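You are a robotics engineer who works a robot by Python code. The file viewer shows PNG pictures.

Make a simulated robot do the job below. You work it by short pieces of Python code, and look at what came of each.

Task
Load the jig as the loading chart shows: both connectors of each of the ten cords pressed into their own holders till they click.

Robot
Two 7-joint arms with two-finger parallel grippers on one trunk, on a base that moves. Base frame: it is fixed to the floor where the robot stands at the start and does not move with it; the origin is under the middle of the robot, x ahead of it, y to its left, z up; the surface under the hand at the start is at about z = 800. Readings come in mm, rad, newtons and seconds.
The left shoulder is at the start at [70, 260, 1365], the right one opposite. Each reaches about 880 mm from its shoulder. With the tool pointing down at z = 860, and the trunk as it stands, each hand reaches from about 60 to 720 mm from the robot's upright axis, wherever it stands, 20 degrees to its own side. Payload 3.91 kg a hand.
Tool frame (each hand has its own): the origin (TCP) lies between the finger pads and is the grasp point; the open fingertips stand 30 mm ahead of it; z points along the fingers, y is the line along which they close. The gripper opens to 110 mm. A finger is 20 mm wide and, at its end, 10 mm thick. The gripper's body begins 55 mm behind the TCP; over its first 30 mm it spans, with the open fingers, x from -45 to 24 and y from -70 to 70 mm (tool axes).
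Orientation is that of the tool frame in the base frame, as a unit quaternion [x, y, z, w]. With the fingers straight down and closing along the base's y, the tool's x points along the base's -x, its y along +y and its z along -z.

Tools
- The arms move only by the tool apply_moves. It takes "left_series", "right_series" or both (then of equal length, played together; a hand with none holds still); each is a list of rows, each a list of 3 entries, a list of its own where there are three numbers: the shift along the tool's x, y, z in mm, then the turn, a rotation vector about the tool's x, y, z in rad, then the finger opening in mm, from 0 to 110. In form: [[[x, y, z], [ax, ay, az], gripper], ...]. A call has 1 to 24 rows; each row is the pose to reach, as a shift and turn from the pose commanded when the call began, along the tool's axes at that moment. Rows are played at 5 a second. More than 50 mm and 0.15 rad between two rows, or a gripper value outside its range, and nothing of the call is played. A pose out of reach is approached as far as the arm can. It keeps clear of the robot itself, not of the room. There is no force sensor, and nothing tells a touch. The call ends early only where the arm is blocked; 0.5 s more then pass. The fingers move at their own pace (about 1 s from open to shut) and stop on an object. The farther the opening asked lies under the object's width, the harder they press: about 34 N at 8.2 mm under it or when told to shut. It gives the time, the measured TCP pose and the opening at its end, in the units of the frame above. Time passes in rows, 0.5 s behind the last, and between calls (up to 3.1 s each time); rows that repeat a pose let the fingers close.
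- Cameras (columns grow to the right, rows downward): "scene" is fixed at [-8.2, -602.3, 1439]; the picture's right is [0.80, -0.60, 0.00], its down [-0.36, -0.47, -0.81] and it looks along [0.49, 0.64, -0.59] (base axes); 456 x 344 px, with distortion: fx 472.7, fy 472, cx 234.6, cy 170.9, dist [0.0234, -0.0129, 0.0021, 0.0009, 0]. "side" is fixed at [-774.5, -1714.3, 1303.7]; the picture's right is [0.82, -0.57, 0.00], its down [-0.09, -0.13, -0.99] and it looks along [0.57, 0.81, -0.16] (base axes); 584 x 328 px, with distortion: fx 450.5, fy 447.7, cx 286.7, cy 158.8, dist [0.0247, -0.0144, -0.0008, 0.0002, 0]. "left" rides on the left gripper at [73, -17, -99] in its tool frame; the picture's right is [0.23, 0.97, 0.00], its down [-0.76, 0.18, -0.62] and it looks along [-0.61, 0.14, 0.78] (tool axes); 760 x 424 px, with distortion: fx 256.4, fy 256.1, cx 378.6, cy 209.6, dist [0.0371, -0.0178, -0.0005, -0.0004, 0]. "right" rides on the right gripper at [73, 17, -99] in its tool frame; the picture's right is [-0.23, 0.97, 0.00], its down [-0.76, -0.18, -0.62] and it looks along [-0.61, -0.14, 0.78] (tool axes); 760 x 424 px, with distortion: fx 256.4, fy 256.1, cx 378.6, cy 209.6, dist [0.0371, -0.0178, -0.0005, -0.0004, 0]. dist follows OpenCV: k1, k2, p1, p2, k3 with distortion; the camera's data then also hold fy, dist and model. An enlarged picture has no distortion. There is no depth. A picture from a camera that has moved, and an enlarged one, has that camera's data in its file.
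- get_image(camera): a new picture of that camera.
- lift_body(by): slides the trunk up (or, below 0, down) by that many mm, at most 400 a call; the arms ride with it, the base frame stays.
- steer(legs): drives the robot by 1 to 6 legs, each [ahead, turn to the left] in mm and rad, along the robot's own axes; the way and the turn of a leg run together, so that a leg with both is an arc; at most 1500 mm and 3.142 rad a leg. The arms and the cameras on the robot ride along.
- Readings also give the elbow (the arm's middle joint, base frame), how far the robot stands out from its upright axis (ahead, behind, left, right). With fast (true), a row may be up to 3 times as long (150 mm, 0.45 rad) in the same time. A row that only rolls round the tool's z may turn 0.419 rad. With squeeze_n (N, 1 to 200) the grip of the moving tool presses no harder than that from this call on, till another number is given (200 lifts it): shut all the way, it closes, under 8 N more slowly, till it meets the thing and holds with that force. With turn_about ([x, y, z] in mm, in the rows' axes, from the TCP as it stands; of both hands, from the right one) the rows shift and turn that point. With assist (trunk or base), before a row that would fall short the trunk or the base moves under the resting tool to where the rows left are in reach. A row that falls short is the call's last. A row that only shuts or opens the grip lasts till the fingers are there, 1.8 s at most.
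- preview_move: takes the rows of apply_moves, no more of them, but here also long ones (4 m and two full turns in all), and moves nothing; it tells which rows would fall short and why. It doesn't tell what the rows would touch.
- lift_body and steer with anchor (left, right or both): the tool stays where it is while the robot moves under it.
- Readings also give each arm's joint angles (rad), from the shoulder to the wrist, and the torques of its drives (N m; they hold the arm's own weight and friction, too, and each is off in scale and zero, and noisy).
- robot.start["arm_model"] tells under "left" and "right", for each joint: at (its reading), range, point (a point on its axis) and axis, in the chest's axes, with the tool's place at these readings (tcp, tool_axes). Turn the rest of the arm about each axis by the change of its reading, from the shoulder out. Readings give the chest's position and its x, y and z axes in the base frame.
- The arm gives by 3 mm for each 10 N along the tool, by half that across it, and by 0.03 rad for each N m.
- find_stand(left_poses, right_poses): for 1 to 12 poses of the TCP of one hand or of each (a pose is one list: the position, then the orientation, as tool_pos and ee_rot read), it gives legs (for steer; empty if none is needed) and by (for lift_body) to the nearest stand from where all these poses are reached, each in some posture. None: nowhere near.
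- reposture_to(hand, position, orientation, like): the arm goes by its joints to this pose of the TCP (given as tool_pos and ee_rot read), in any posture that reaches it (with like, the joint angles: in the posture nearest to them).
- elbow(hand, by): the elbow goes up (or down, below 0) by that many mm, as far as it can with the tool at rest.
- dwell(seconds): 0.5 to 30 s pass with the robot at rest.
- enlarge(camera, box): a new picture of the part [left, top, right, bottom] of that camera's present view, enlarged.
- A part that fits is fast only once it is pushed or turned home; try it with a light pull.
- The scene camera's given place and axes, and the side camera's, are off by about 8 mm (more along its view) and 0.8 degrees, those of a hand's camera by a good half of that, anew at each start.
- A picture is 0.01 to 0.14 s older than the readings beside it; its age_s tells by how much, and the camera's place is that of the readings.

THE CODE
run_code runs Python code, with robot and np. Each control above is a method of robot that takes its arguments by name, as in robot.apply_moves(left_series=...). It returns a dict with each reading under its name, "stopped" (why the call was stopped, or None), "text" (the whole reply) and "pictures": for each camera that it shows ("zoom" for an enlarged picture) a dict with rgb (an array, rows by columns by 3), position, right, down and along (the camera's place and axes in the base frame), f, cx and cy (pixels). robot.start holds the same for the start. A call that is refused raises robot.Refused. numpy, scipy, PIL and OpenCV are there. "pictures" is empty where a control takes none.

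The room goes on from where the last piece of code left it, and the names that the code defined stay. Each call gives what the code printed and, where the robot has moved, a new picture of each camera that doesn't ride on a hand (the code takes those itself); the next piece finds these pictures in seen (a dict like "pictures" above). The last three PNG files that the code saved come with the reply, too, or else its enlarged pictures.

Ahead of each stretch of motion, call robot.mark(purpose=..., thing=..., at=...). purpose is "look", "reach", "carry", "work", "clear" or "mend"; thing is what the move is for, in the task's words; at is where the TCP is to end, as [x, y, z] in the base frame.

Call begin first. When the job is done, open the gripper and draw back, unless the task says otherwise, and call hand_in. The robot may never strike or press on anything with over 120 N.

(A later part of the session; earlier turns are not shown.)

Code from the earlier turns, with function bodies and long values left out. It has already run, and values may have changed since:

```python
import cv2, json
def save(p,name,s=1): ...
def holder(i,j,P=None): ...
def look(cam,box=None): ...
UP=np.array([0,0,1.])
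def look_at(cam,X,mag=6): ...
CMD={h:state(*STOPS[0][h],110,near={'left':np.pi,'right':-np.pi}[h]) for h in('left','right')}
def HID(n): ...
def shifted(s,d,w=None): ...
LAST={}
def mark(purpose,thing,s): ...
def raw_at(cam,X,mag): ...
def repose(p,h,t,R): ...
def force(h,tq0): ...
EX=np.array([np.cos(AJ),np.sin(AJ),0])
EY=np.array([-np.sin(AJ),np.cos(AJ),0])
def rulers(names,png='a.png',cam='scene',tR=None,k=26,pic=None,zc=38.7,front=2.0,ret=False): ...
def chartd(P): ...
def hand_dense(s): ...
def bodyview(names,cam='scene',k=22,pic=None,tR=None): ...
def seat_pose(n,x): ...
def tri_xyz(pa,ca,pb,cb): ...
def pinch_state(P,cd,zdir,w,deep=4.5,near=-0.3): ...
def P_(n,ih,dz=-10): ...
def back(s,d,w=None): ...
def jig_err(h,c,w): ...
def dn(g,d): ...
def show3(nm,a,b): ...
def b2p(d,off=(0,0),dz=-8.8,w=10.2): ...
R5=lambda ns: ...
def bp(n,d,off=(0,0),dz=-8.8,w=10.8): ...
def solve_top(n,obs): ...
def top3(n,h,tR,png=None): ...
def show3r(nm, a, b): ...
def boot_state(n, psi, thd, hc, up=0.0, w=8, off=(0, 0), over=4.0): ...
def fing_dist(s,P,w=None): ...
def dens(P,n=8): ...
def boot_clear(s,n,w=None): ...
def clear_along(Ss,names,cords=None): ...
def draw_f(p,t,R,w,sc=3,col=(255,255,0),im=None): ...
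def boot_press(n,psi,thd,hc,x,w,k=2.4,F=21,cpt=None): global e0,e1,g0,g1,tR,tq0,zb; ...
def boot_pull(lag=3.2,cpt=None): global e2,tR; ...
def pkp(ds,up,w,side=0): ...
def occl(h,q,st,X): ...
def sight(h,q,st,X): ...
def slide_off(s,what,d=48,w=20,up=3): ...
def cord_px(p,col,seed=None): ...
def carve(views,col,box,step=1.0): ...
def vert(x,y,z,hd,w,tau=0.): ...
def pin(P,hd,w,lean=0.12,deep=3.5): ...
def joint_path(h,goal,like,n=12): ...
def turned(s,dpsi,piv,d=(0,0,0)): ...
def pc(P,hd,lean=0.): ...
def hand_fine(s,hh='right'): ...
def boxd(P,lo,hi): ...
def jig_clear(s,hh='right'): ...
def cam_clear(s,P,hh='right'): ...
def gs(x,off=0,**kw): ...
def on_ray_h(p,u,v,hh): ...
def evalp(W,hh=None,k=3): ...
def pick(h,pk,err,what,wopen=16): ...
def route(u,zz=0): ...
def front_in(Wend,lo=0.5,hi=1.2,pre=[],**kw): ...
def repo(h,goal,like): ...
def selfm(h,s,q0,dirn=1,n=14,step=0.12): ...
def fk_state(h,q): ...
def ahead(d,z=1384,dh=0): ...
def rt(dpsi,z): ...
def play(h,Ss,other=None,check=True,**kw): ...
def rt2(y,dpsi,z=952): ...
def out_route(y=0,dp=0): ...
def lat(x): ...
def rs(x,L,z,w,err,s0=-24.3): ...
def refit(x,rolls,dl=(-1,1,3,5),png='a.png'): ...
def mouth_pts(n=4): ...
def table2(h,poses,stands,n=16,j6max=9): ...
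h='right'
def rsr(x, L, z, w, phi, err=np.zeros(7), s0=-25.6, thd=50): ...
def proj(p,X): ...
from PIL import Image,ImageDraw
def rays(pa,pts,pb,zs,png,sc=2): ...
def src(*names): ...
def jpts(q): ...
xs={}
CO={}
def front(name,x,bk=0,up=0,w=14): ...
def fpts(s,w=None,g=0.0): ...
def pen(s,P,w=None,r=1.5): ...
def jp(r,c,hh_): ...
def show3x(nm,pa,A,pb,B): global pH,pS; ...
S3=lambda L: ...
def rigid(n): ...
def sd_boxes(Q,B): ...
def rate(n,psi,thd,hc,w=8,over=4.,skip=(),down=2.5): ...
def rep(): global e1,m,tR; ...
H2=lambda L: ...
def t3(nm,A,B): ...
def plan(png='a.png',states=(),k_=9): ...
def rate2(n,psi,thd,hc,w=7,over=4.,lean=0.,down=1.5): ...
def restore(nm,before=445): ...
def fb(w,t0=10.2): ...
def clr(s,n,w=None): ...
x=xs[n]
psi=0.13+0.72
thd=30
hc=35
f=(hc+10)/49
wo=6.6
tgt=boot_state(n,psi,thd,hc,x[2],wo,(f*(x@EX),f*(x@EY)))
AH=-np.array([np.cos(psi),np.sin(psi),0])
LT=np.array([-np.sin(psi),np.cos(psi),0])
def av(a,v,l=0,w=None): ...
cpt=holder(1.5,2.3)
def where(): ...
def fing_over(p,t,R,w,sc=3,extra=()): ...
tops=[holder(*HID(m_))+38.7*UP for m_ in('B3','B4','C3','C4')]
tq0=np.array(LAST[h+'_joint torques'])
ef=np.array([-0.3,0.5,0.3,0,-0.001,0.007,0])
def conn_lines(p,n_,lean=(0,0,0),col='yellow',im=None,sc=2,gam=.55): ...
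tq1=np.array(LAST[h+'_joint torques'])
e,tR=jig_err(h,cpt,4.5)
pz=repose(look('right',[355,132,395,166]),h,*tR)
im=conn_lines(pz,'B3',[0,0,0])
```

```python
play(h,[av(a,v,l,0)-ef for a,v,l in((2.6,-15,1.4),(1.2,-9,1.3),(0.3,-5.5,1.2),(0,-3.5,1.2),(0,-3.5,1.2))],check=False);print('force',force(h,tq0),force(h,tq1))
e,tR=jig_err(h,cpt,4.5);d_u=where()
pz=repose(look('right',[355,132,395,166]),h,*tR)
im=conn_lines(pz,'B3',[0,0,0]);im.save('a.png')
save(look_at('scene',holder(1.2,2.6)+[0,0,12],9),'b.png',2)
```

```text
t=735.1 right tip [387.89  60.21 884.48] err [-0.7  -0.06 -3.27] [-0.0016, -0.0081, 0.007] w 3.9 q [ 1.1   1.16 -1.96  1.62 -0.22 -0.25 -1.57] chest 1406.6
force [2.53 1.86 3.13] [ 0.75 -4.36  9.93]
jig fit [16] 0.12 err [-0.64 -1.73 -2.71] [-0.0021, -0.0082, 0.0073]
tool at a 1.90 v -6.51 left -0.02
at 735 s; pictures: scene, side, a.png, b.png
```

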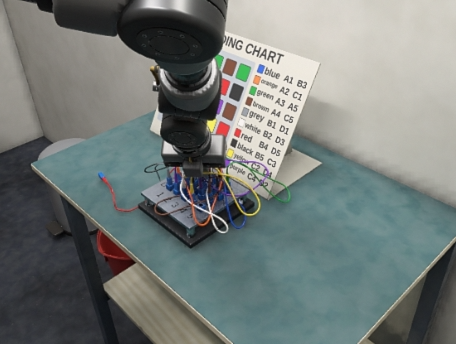

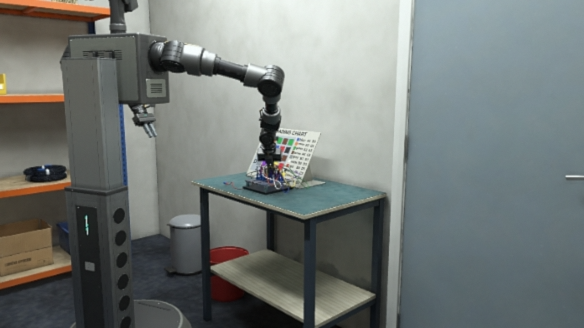

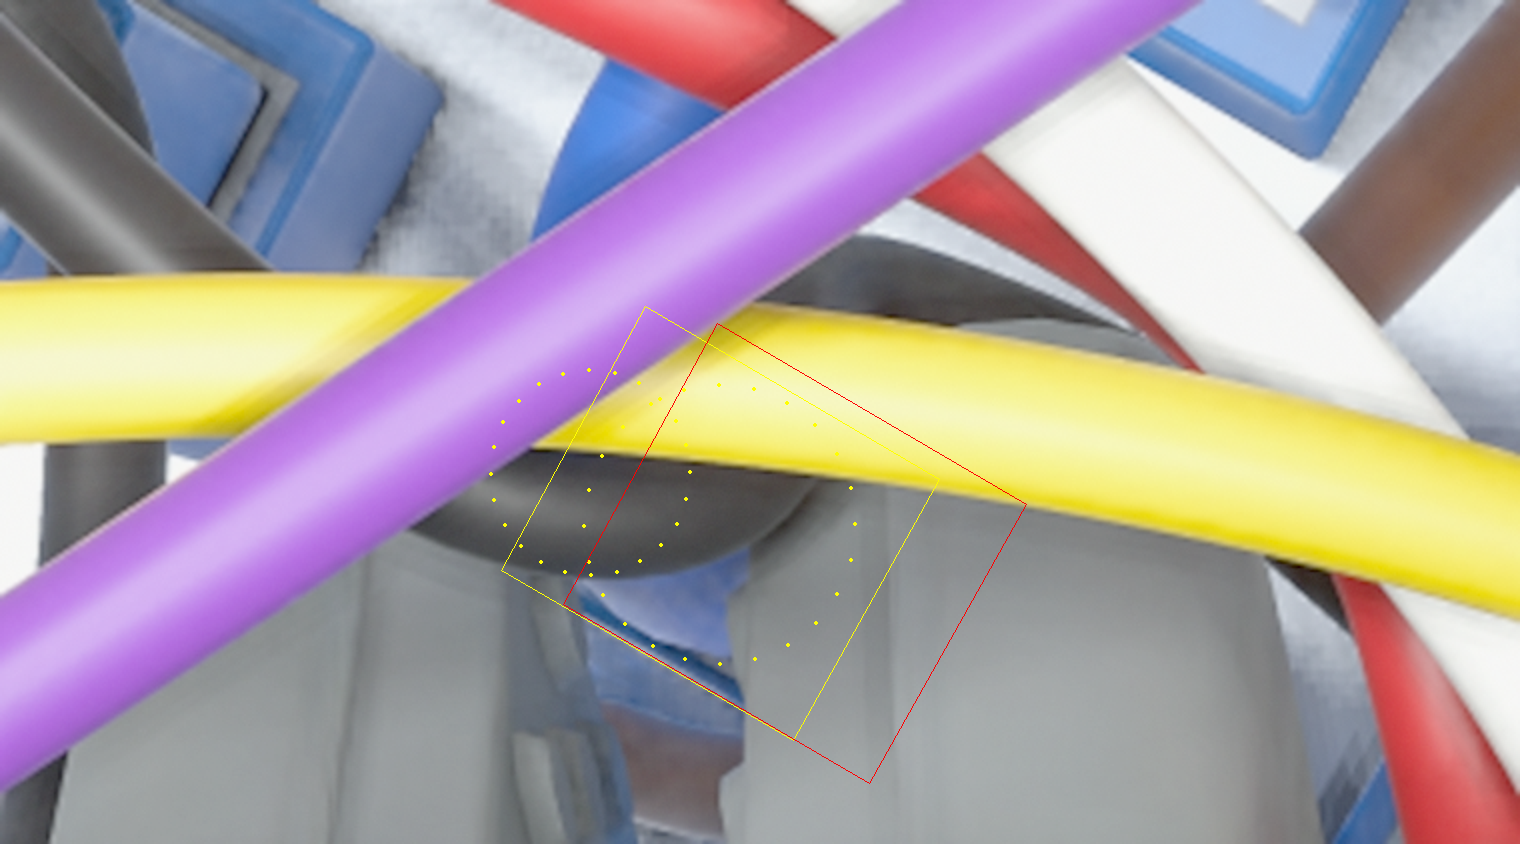

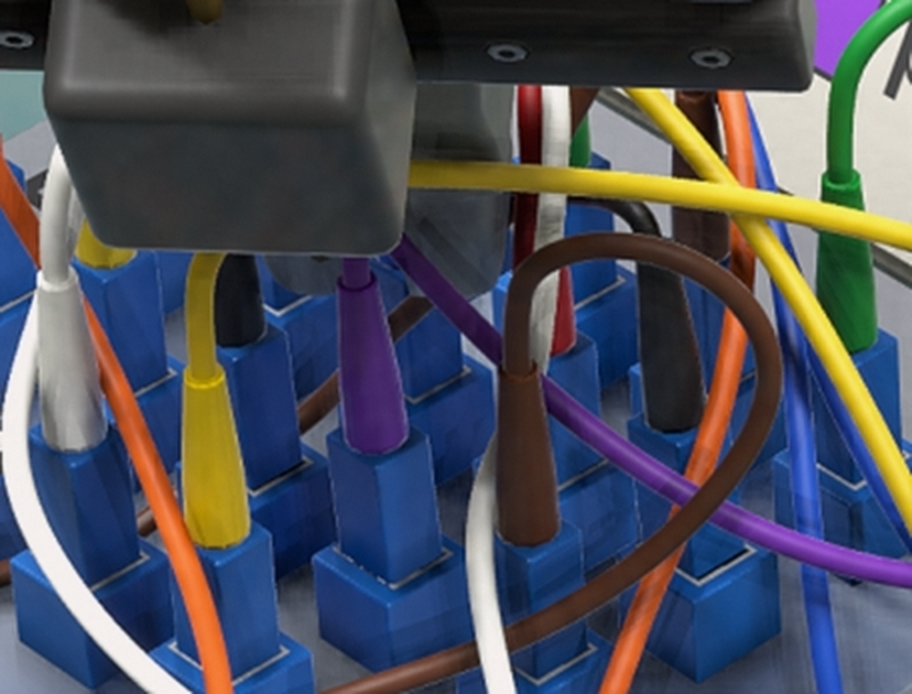

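```python
mark('clear','blue connector in B3',av(18,42))
s=av(1.0,-6,1.0,0)-ef
play(h,[s,s],check=False,squeeze_n=1)
play(h,[av(a,v,l,0)-ef for a,v,l in((2.2,-5,.9),(4,-2.8,.8),(6.3,0.5,.6),(9,6,.4),(11.5,14,.3),(14,26,.3),(17,38,.3),(18,42,.3))],check=False)
e,tR=jig_err(h,cpt,1);where();CH=tR[0]+tR[1]@[73,17,-99]
save(look('right',[280,40,480,220]),'a.png',2)
save(look_at('scene',holder(1.5,2.5)+[0,0,30],6),'b.png',3)
```

```text
t=736.1 right tip [387.6   59.96 885.29] err [-0.48  0.58  0.04] [0.0023, 0.0008, 0.0071] w 4.8 q [ 1.1   1.16 -1.96  1.62 -0.21 -0.25 -1.58] chest 1407.6
t=738.1 right tip [378.72  46.82 931.63] err [ 1.34  0.67 -1.62] [-0.0002, -0.0008, 0.004] w 0.2 q [ 1.17  1.27 -1.93  1.77 -0.31 -0.28 -1.58] chest 1407.6
jig fit [42] 0.18 err [ 0.83 -0.64 -1.23] [-0.0004, -0.0011, 0.0048]
tool at a 18.11 v 40.47 left -1.31
at 738 s; pictures: scene, side, a.png, b.png
```

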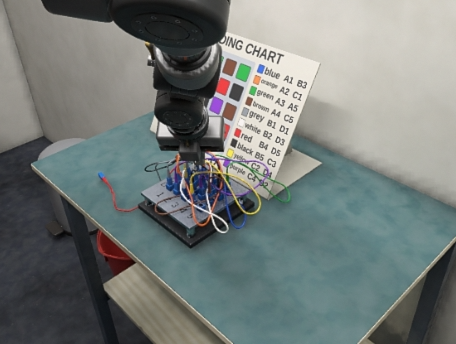

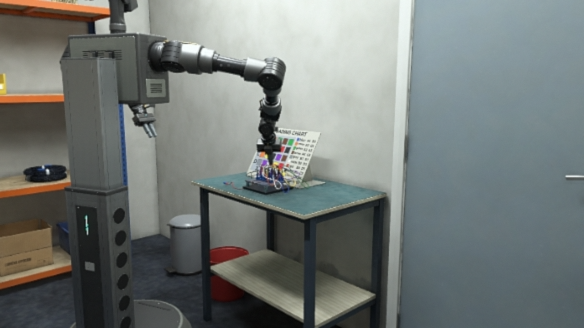

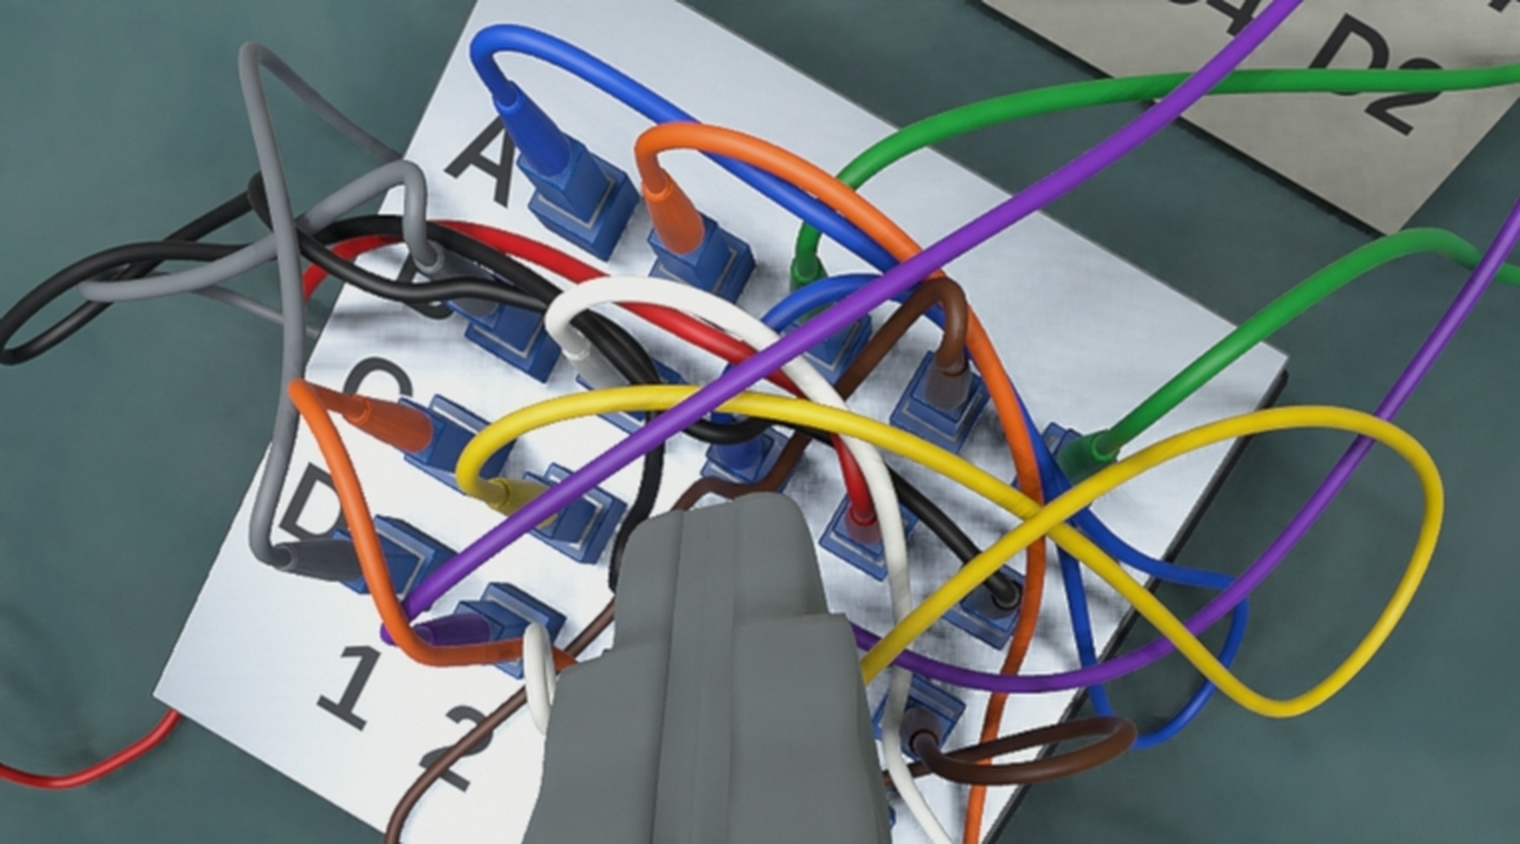

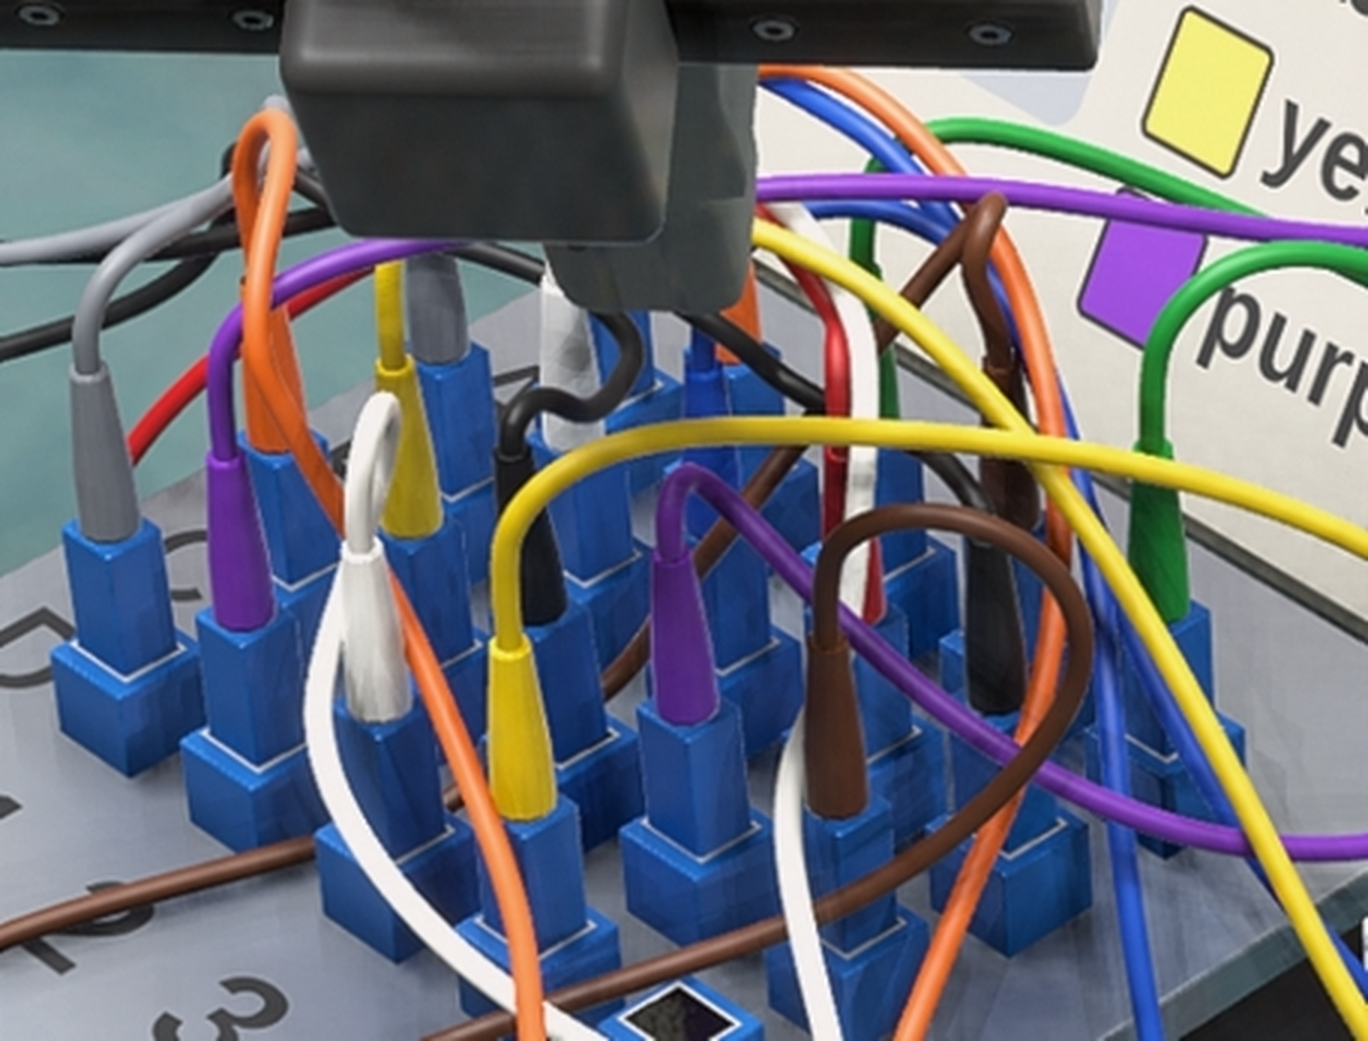

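```python
N=['B3','B4','B5','C4','C3','B2','A4','C5','D4','C2']
rulers(N,'a.png')
def topview(names,tR,half=8,k=19,cam='right'):
    ims=[]
    for n_ in names:
        X=holder(*HID(n_))+38.7*UP;p=repose(raw_at(cam,X,6),cam,*tR);g=np.mgrid[-half:half:1/k,-half:half:1/k]
        P=X[None]-g[1].reshape(-1,1)*EY-g[0].reshape(-1,1)*EX
        uv=proj(p,P).astype(np.float32).reshape(g.shape[1:]+(2,));im=cv2.remap(p['rgb'],uv[...,0],uv[...,1],cv2.INTER_CUBIC);im=((im/255.)**.65*255).astype(np.uint8)
        c=int(half*k)
        for a in np.linspace(0,6.28,20): cv2.circle(im,(int(c+2.2*k*np.cos(a)),int(c+2.2*k*np.sin(a))),1,(255,255,0),-1)
        cv2.putText(im,n_,(4,24),0,.9,(255,255,0),2);ims.append(im)
    while len(ims)%5: ims.append(ims[0]*0)
    return np.vstack([np.hstack(ims[i:i+5]) for i in range(0,len(ims),5)])
Image.fromarray(topview(N,tR)).save('b.png')
Image.fromarray(np.vstack([bodyview(['B3','B4','B5','C4']),bodyview(['C3','B2','A4','C5'])])).save('c.png');print(CH)
```

```text
[ 389.9    33.55 1080.27]
at 738 s; pictures: a.png, b.png, c.png
```

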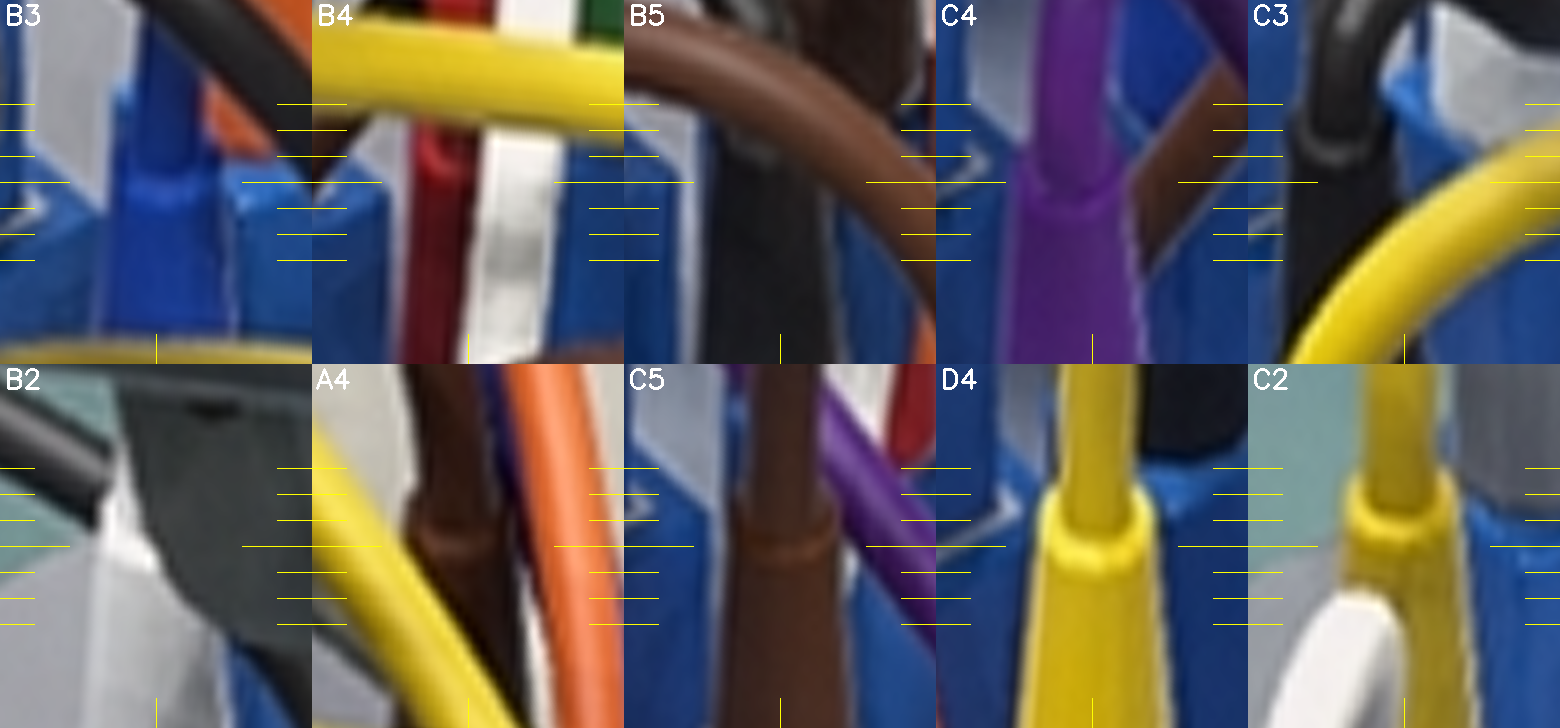

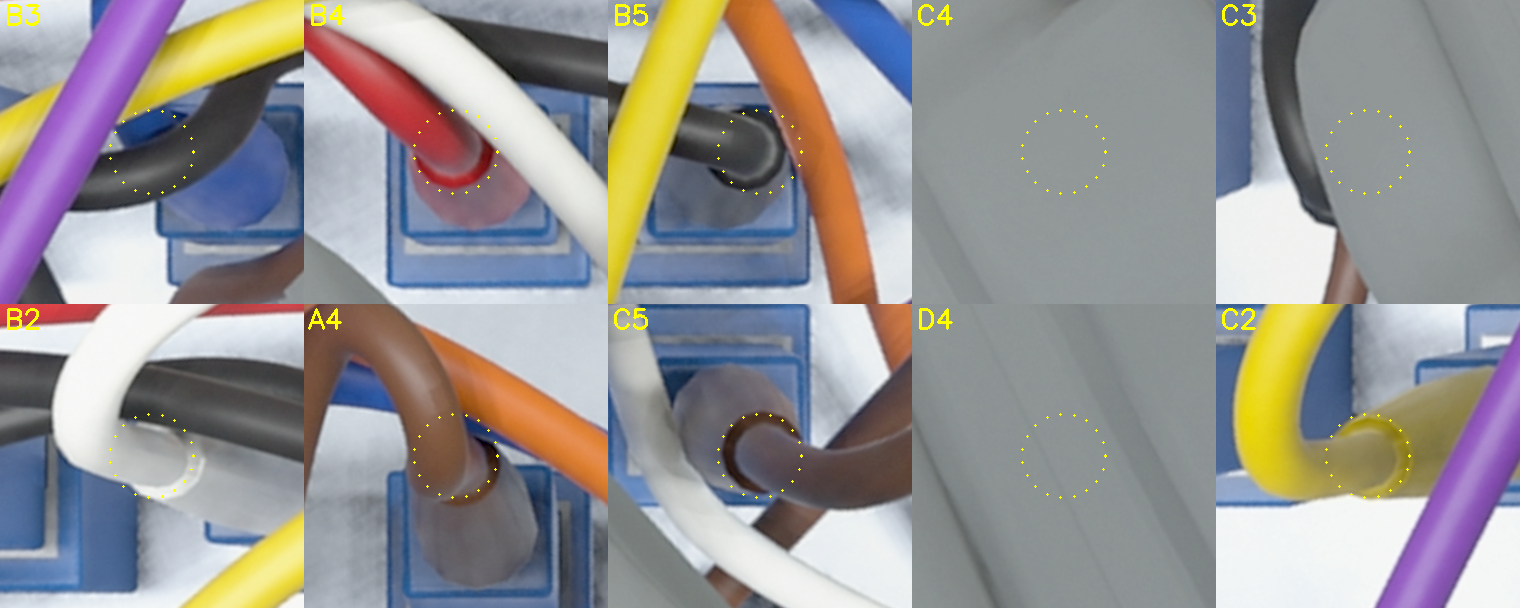

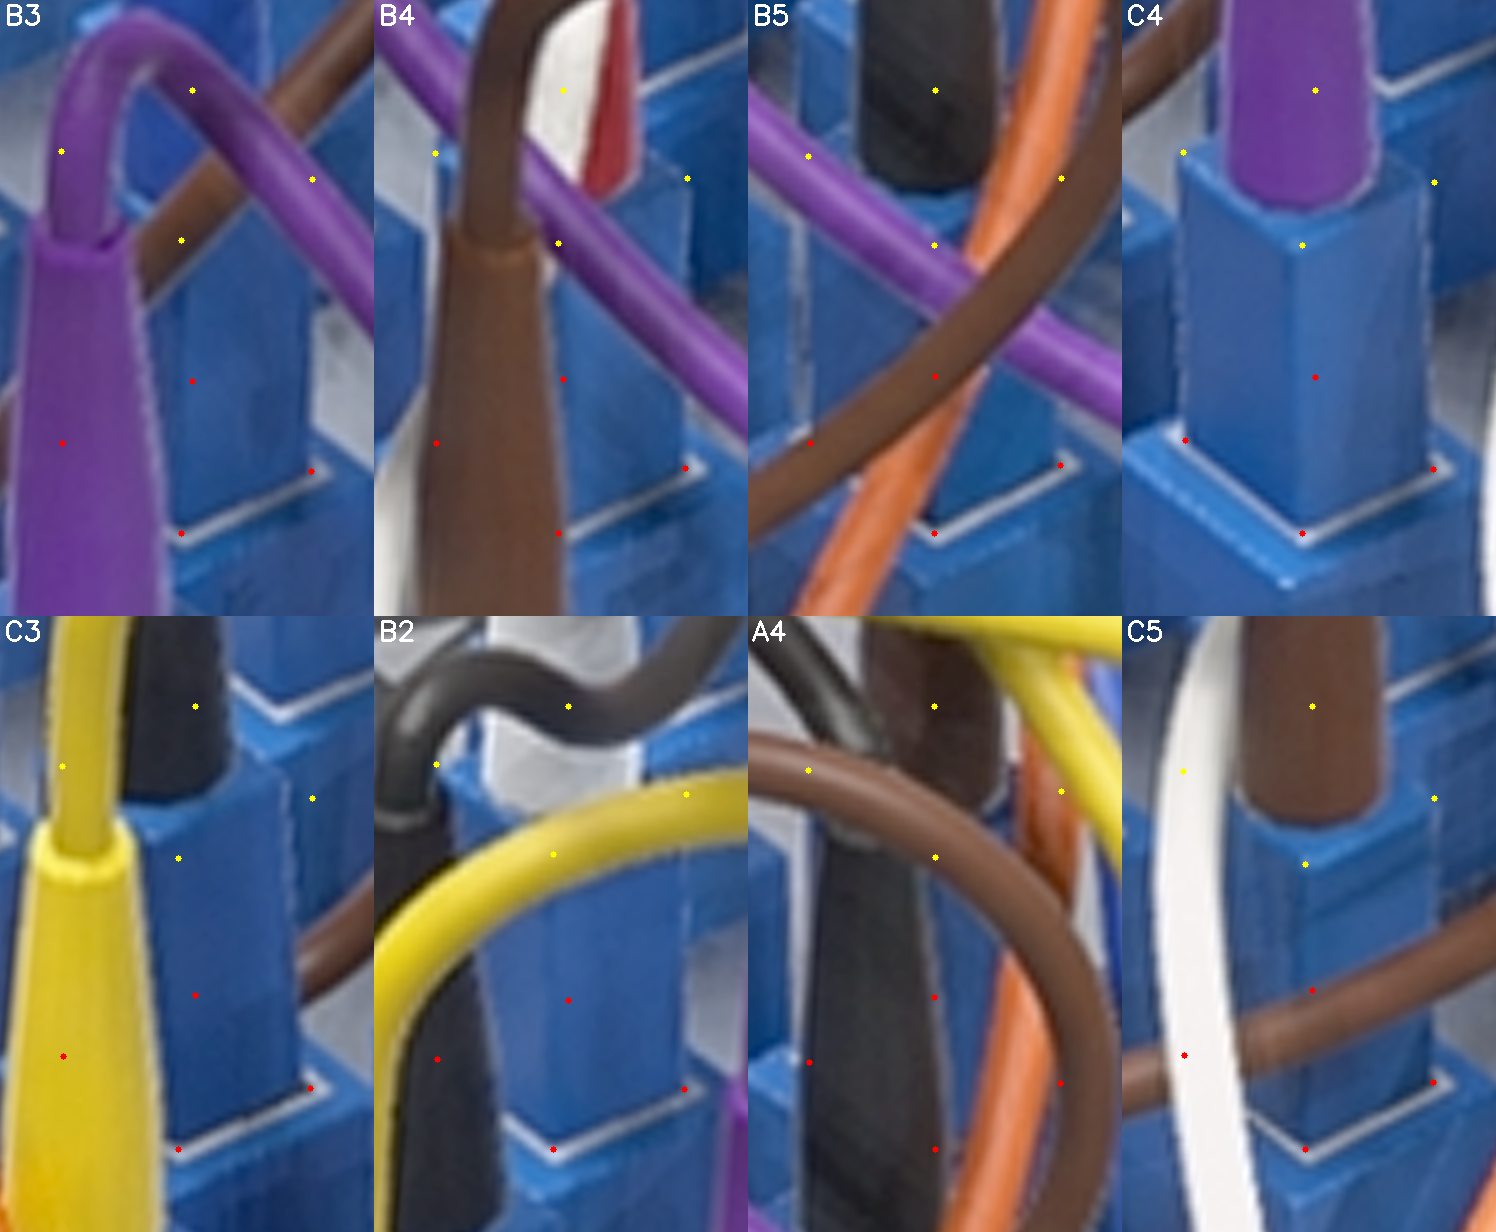

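```python
n='C3';xs[n]=np.r_[(-0.9*EX+2.3*EY)[:2],0.8]
def setup(n_,de,thd_,hc_,wo_,over=4.):
    global n,x,psi,thd,hc,f,wo,tgt,AH,LT
    n=n_;x=xs[n];psi=0.13+de;thd=thd_;hc=hc_;f=(hc+10)/49;wo=wo_
    tgt=boot_state(n,psi,thd,hc,x[2],wo,(f*(x@EX),f*(x@EY)),over=over);AH=-np.array([np.cos(psi),np.sin(psi),0]);LT=np.array([-np.sin(psi),np.cos(psi),0])
setup('C3',1.3,18,32.5,8.3)
for a,v in((12,36),(9,26),(5,14),(2,6),(0,0)): print((a,v),*clr(av(a,v),n))
W=[av(13,42)-ef,av(10.5,32)-ef]
Ss=[shifted(s_,0,wo) for s_ in evalp(W,k=1)];print(np.round(Ss,2));print([round(min(pen(s_,CO[k],w=15) for k in CO),1) for s_ in Ss],chartd(hand_dense(tgt)),jig_clear(tgt))
```

```text
(12, 36) {} {}
(9, 26) {} {}
(5, 14) {'C4': 4.6} {'white': -0.4}
(2, 6) {'C4': 4.1} {'white': -0.4, 'kC3': -2.3}
(0, 0) {'C4': 4.1} {'white': -0.4, 'kC3': -2.4}
7 ok q3 max -1.93 j5 min -0.64 j6 min -0.24 j2 min 1.16 end [ 1.31  1.16 -2.    1.58 -0.62  0.02 -2.04]
[[ 1.19  1.27 -1.93  1.75 -0.35 -0.24 -1.63]
 [ 1.22  1.26 -1.94  1.72 -0.41 -0.17 -1.7 ]
 [ 1.26  1.24 -1.95  1.68 -0.49 -0.09 -1.81]
 [ 1.29  1.21 -1.97  1.64 -0.57 -0.03 -1.91]
 [ 1.32  1.19 -1.98  1.62 -0.61  0.01 -1.99]
 [ 1.33  1.17 -1.99  1.6  -0.64  0.02 -2.03]
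 [ 1.31  1.16 -2.    1.58 -0.62  0.02 -2.04]]
dq [0.04 0.03 0.02 0.04 0.08 0.08 0.11] chart 154 jig [[140, 93, 188], [208, 158, 256]]
[[376.1   45.89 933.1    0.91   0.5   -0.01   8.3 ]
 [373.84  45.44 932.83   1.01   0.47  -0.01   8.3 ]
 [371.02  44.92 932.28   1.15   0.42  -0.01   8.3 ]
 [368.21  44.52 931.27   1.28   0.37  -0.01   8.3 ]
 [366.27  44.4  929.89   1.37   0.34  -0.01   8.3 ]
 [365.2   44.63 927.91   1.42   0.32  -0.01   8.3 ]
 [365.28  46.11 921.82   1.43   0.32  -0.01   8.3 ]]
[np.float64(10.4), np.float64(10.6), np.float64(10.7), np.float64(10.4), np.float64(9.7), np.float64(9.1), np.float64(4.7)] 136.94691668385718 [[108, 60, 157], [176, 126, 224]]
at 738 s; pictures: scene, side
```

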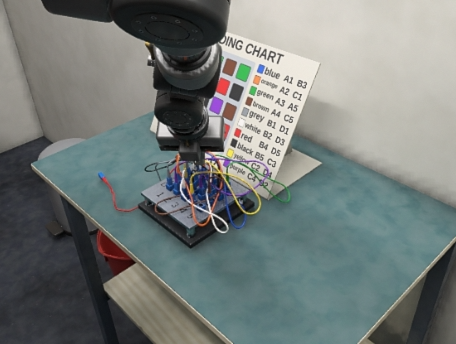

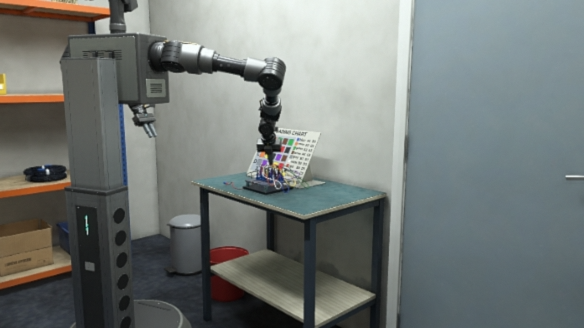

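```python
mark('mend','black connector in C3',tgt)
play(h,Ss,squeeze_n=200)
cpt=holder(1.7,1.8)
e,tR=jig_err(h,cpt,8);where();CH=tR[0]+tR[1]@[73,17,-99]
pH=repose(look('right',[280,60,480,240]),h,*tR);fing_over(pH,*tR,8,sc=2,extra=tops).save('a.png')
pS=look_at('scene',holder(1.8,2.3)+[0,0,35],6);save(pS,'b.png',3)
Image.fromarray(topview(['C3','B3','B4','C4','B5','D3','D4','C2','D2','B2'],tR)).save('c.png')
```

```text
t=740.0 right tip [365.81  47.61 921.35] err [ 0.53  1.51 -0.47] [-0.003, 0.0021, 0.0059] w 7.8 q [ 1.33  1.15 -2.02  1.59 -0.62  0.03 -2.03] chest 1407.4
jig fit [58] 0.24 err [ 0.24 -0.1  -0.75] [-0.003, 0.0019, 0.0061]
tool at a 11.02 v 30.95 left -0.61
at 740 s; pictures: scene, side, a.png, b.png, c.png
```

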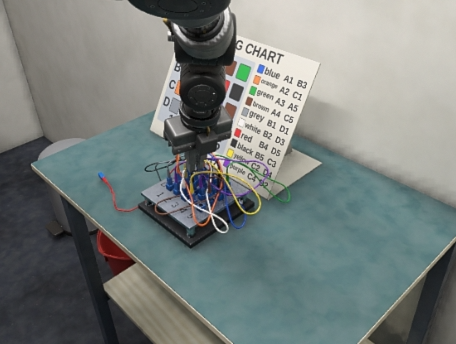

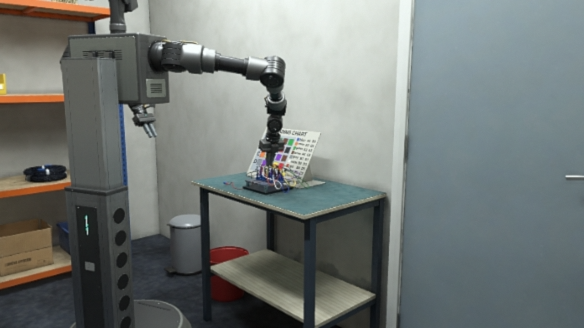

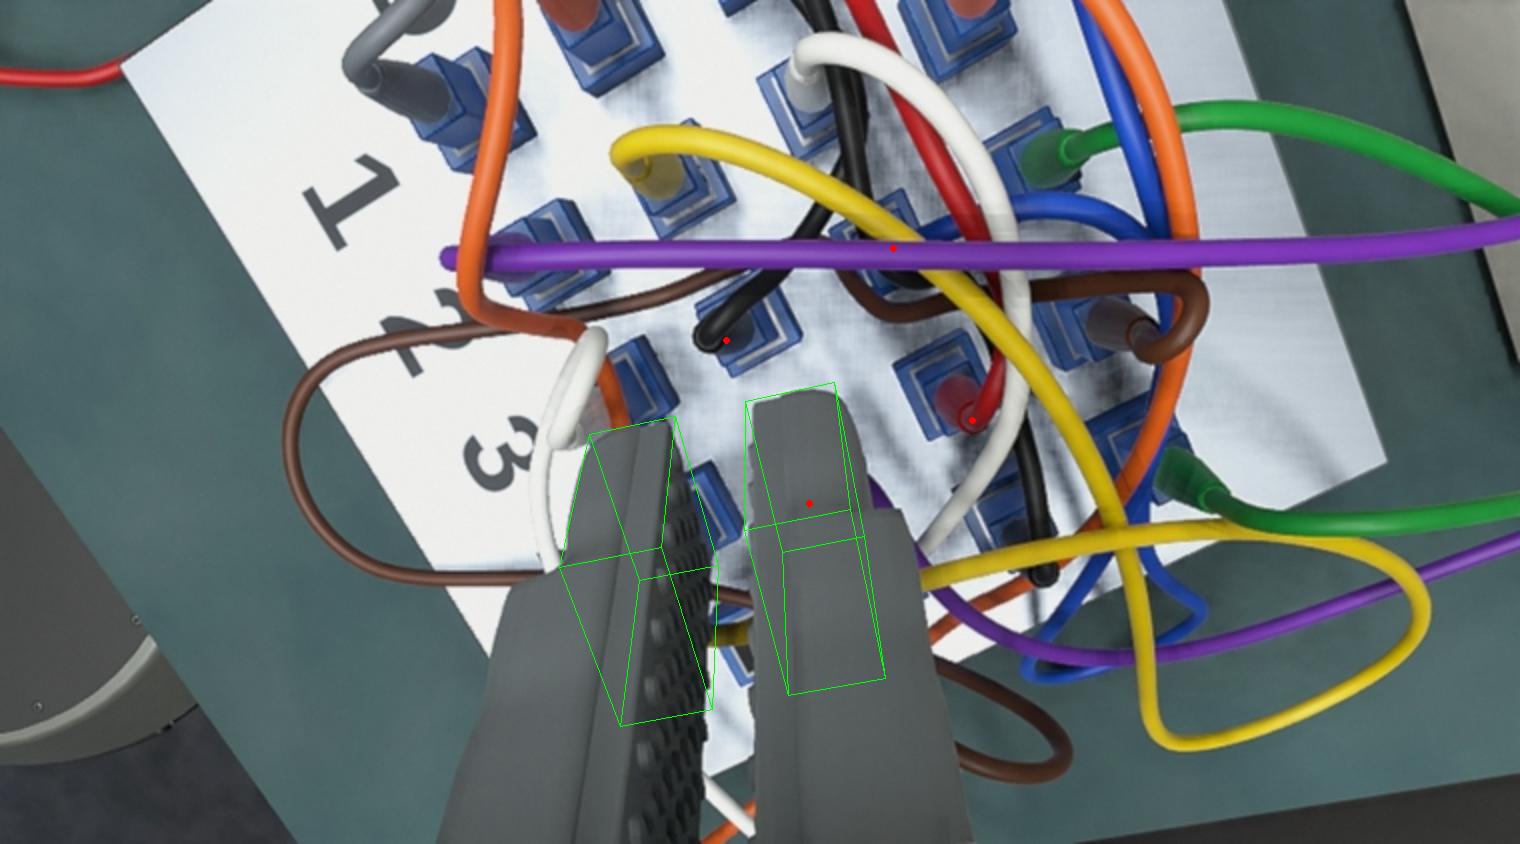

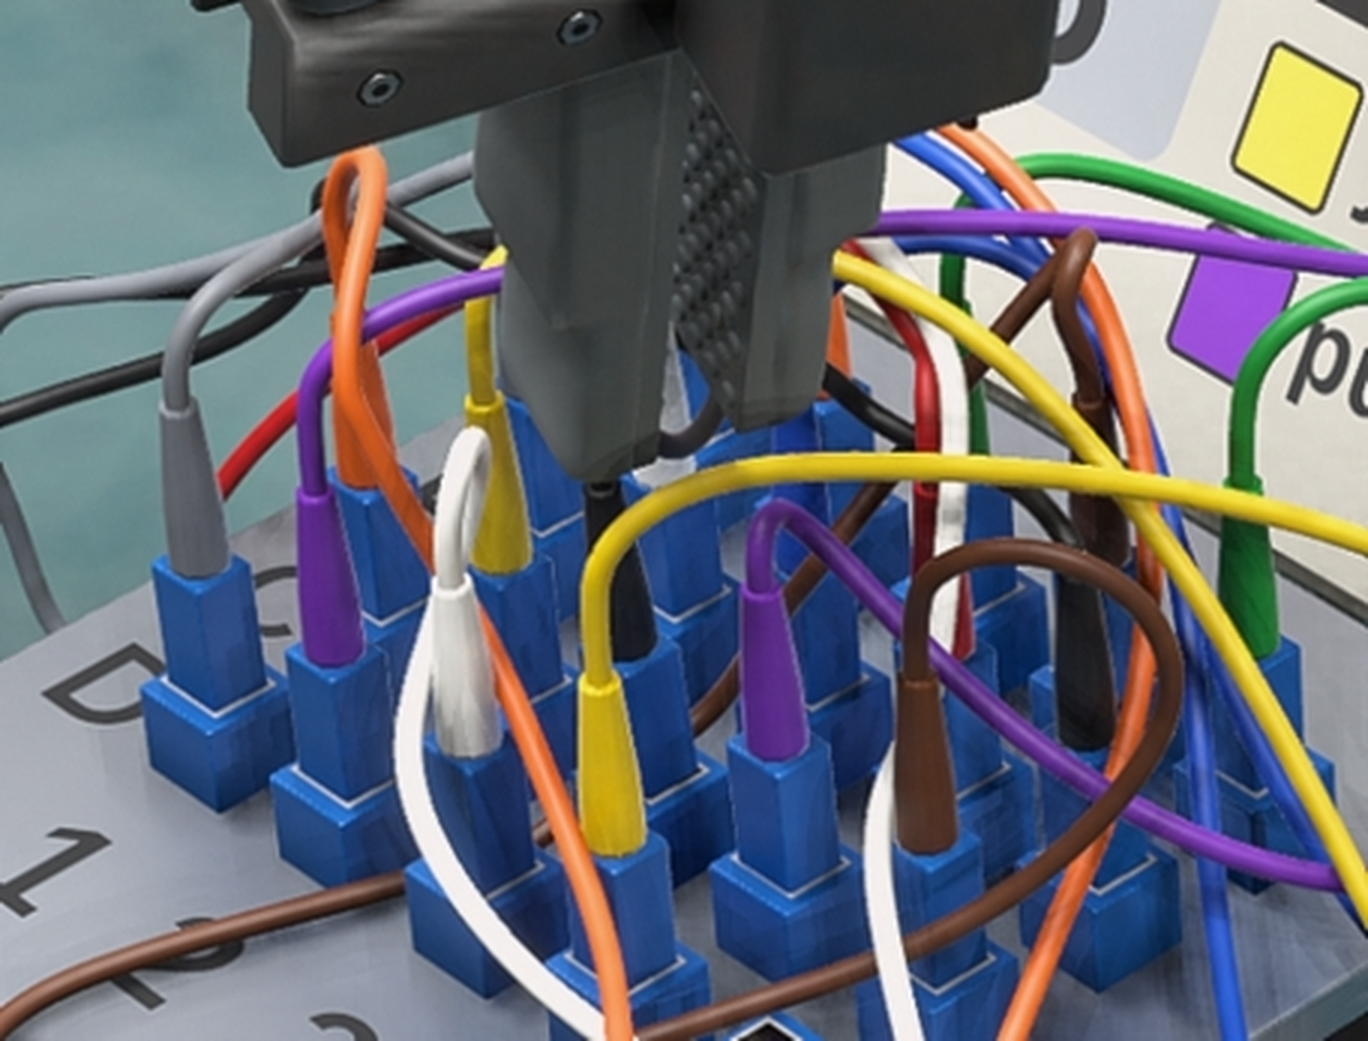

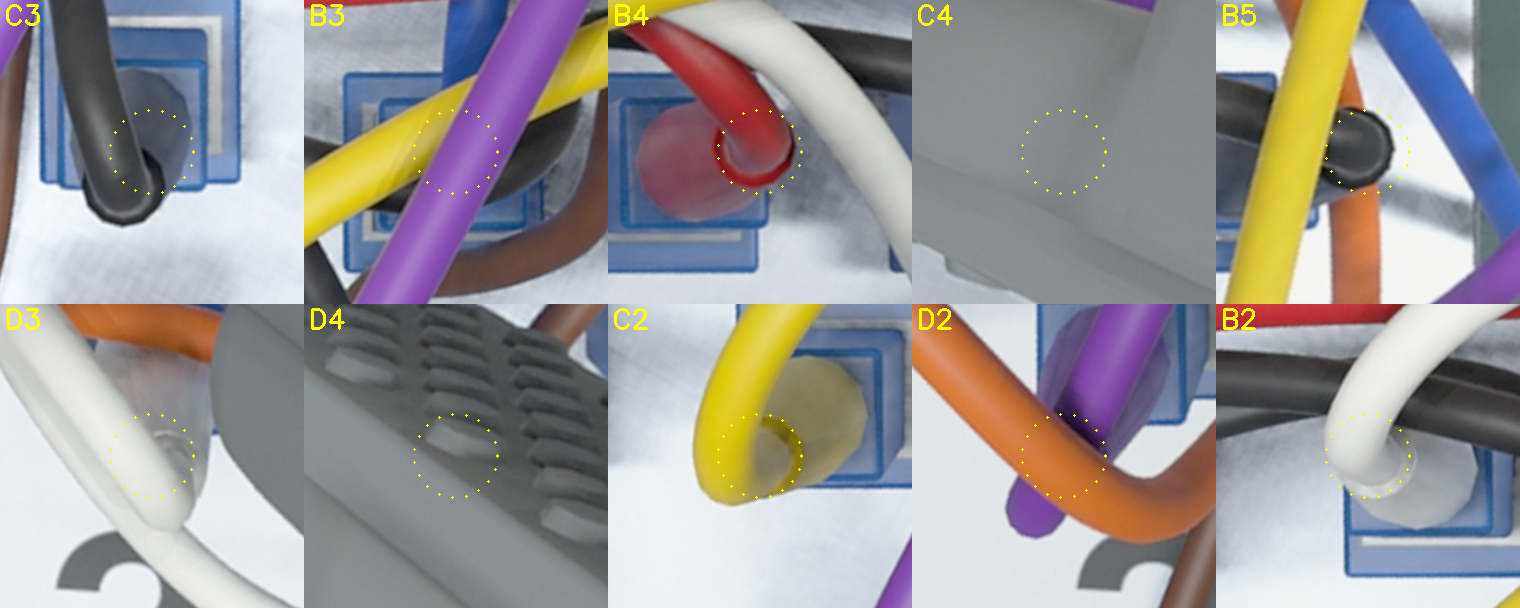

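```python
xs['C3']=np.r_[(-1.65*EX+1.55*EY)[:2],0.65];setup('C3',1.3,18,32.5,8.3)
ef=e.copy();ef[2]=0.0
tq0=np.array(LAST[h+'_joint torques'])
play(h,[av(a,v)-ef for a,v in((9.3,27),(7,19),(4.6,11),(2.3,5),(0.6,1.3),(0,0))],check=False);print('force',force(h,tq0))
e,tR=jig_err(h,cpt,8);where()
pz=repose(look('right',[345,120,425,190]),h,*tR);conn_lines(pz,'C3',xs['C3'],im=fing_over(pz,*tR,7.8,sc=2)).save('a.png')
fing_over(look_at('scene',holder(1.8,2.3)+[0,0,30],7),*tR,7.8,sc=2,extra=tops).save('b.png')
```

```text
t=741.7 right tip [365.91  57.6  888.94] err [ 0.26  1.23 -1.03] [0.0037, 0.0068, 0.0014] w 7.8 q [ 1.26  1.09 -2.02  1.51 -0.55  0.04 -2.04] chest 1406.4
force [-0.41 -1.44 -0.42]
jig fit [36] 0.27 err [0.38 0.02 0.06] [0.0027, 0.007, 0.0016]
tool at a -0.14 v 0.06 left -0.13
at 742 s; pictures: scene, side, a.png, b.png
```

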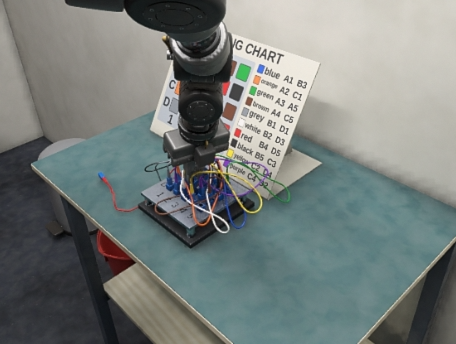

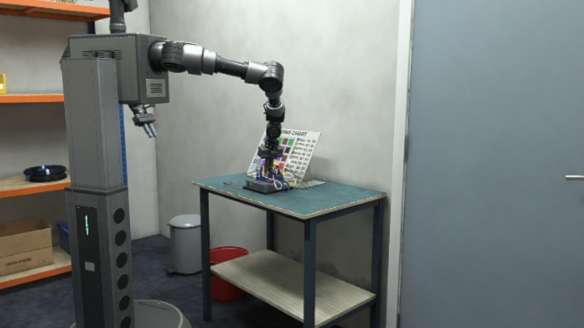

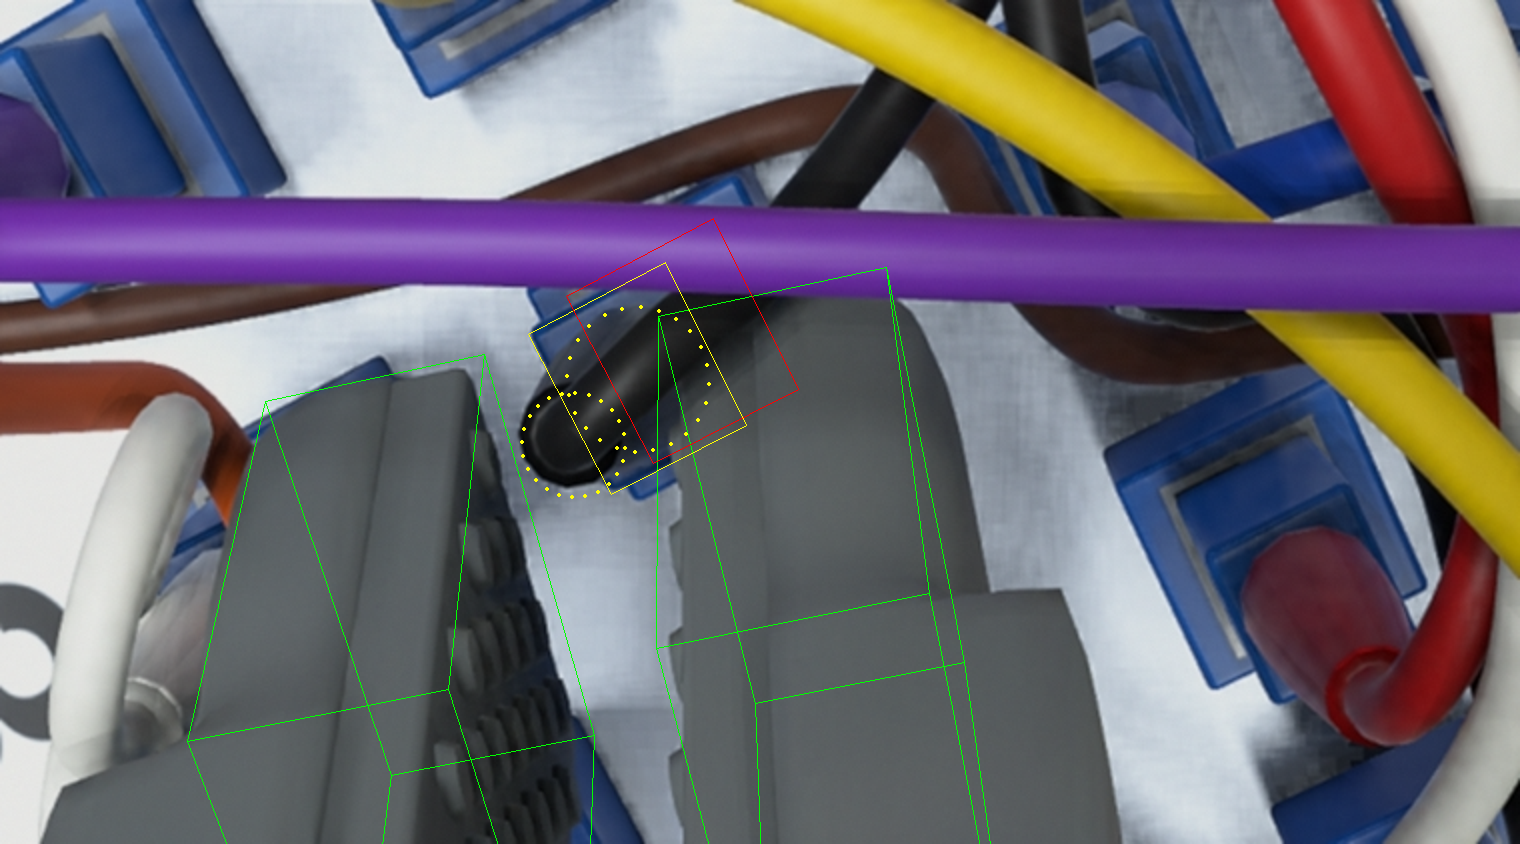

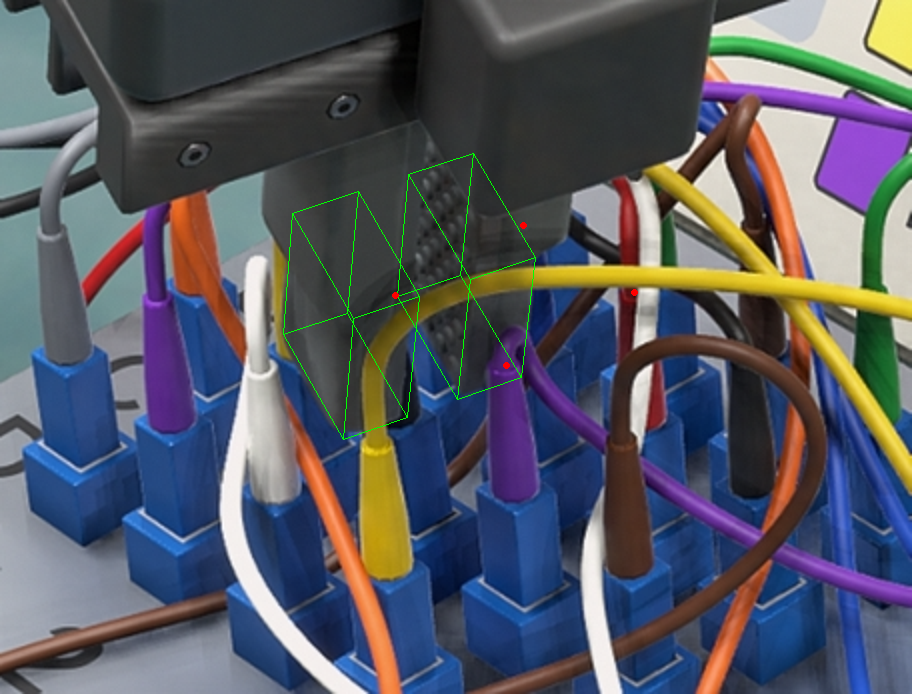

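```python
ef=e.copy()
ca,cl=-f*(xs[n]@AH),-f*(xs[n]@LT);print(ca,cl)
play(h,[shifted(CMD[h],0,0)],check=False,squeeze_n=200);tq0=np.array(LAST[h+'_joint torques'])
mark('work','black connector in C3',av(ca,-1,cl))
def look_n(n_,w=4.5,png='a.png'):
    global e,tR
    print('force',force(h,tq0));e,tR=jig_err(h,cpt,w);d=where()
    pz=repose(look('right',[355,128,399,166]),h,*tR);conn_lines(pz,n_,[0,0,0]).save(png);return d
if 3<LAST[h+'_gripper_width']<5:
    play(h,[av(a,v,l,0)-ef for a,v,l in((ca*.7,-0.7,cl*.7),(ca*1.3,-2.5,cl*1.3),(ca*1.3+.5,-5,cl*1.3),(ca*1.3+.8,-7,cl*1.3))],check=False)
    look_n(n)
```

```text
0.9134077342706212 -1.7381531034452227
t=742.7 right tip [366.29  57.23 888.97] err [ 0.63  0.85 -1.  ] [0.0025, 0.006, 0.002] w 3.3 q [ 1.25  1.09 -2.02  1.51 -0.55  0.04 -2.04] chest 1406.4
t=743.8 right tip [366.61  57.8  888.95] err [-0.87  3.83  6.04] [0.0027, 0.0149, 0.0032] w 3.8 q [ 1.25  1.08 -2.02  1.49 -0.55  0.06 -2.04] chest 1406.8
force [  2.35  -0.54 -13.61]
jig fit [18] 0.11 err [-0.51  1.93  6.22] [0.0023, 0.0149, 0.0031]
tool at a 0.22 v -0.84 left -1.11
at 744 s; pictures: scene, side, a.png
```

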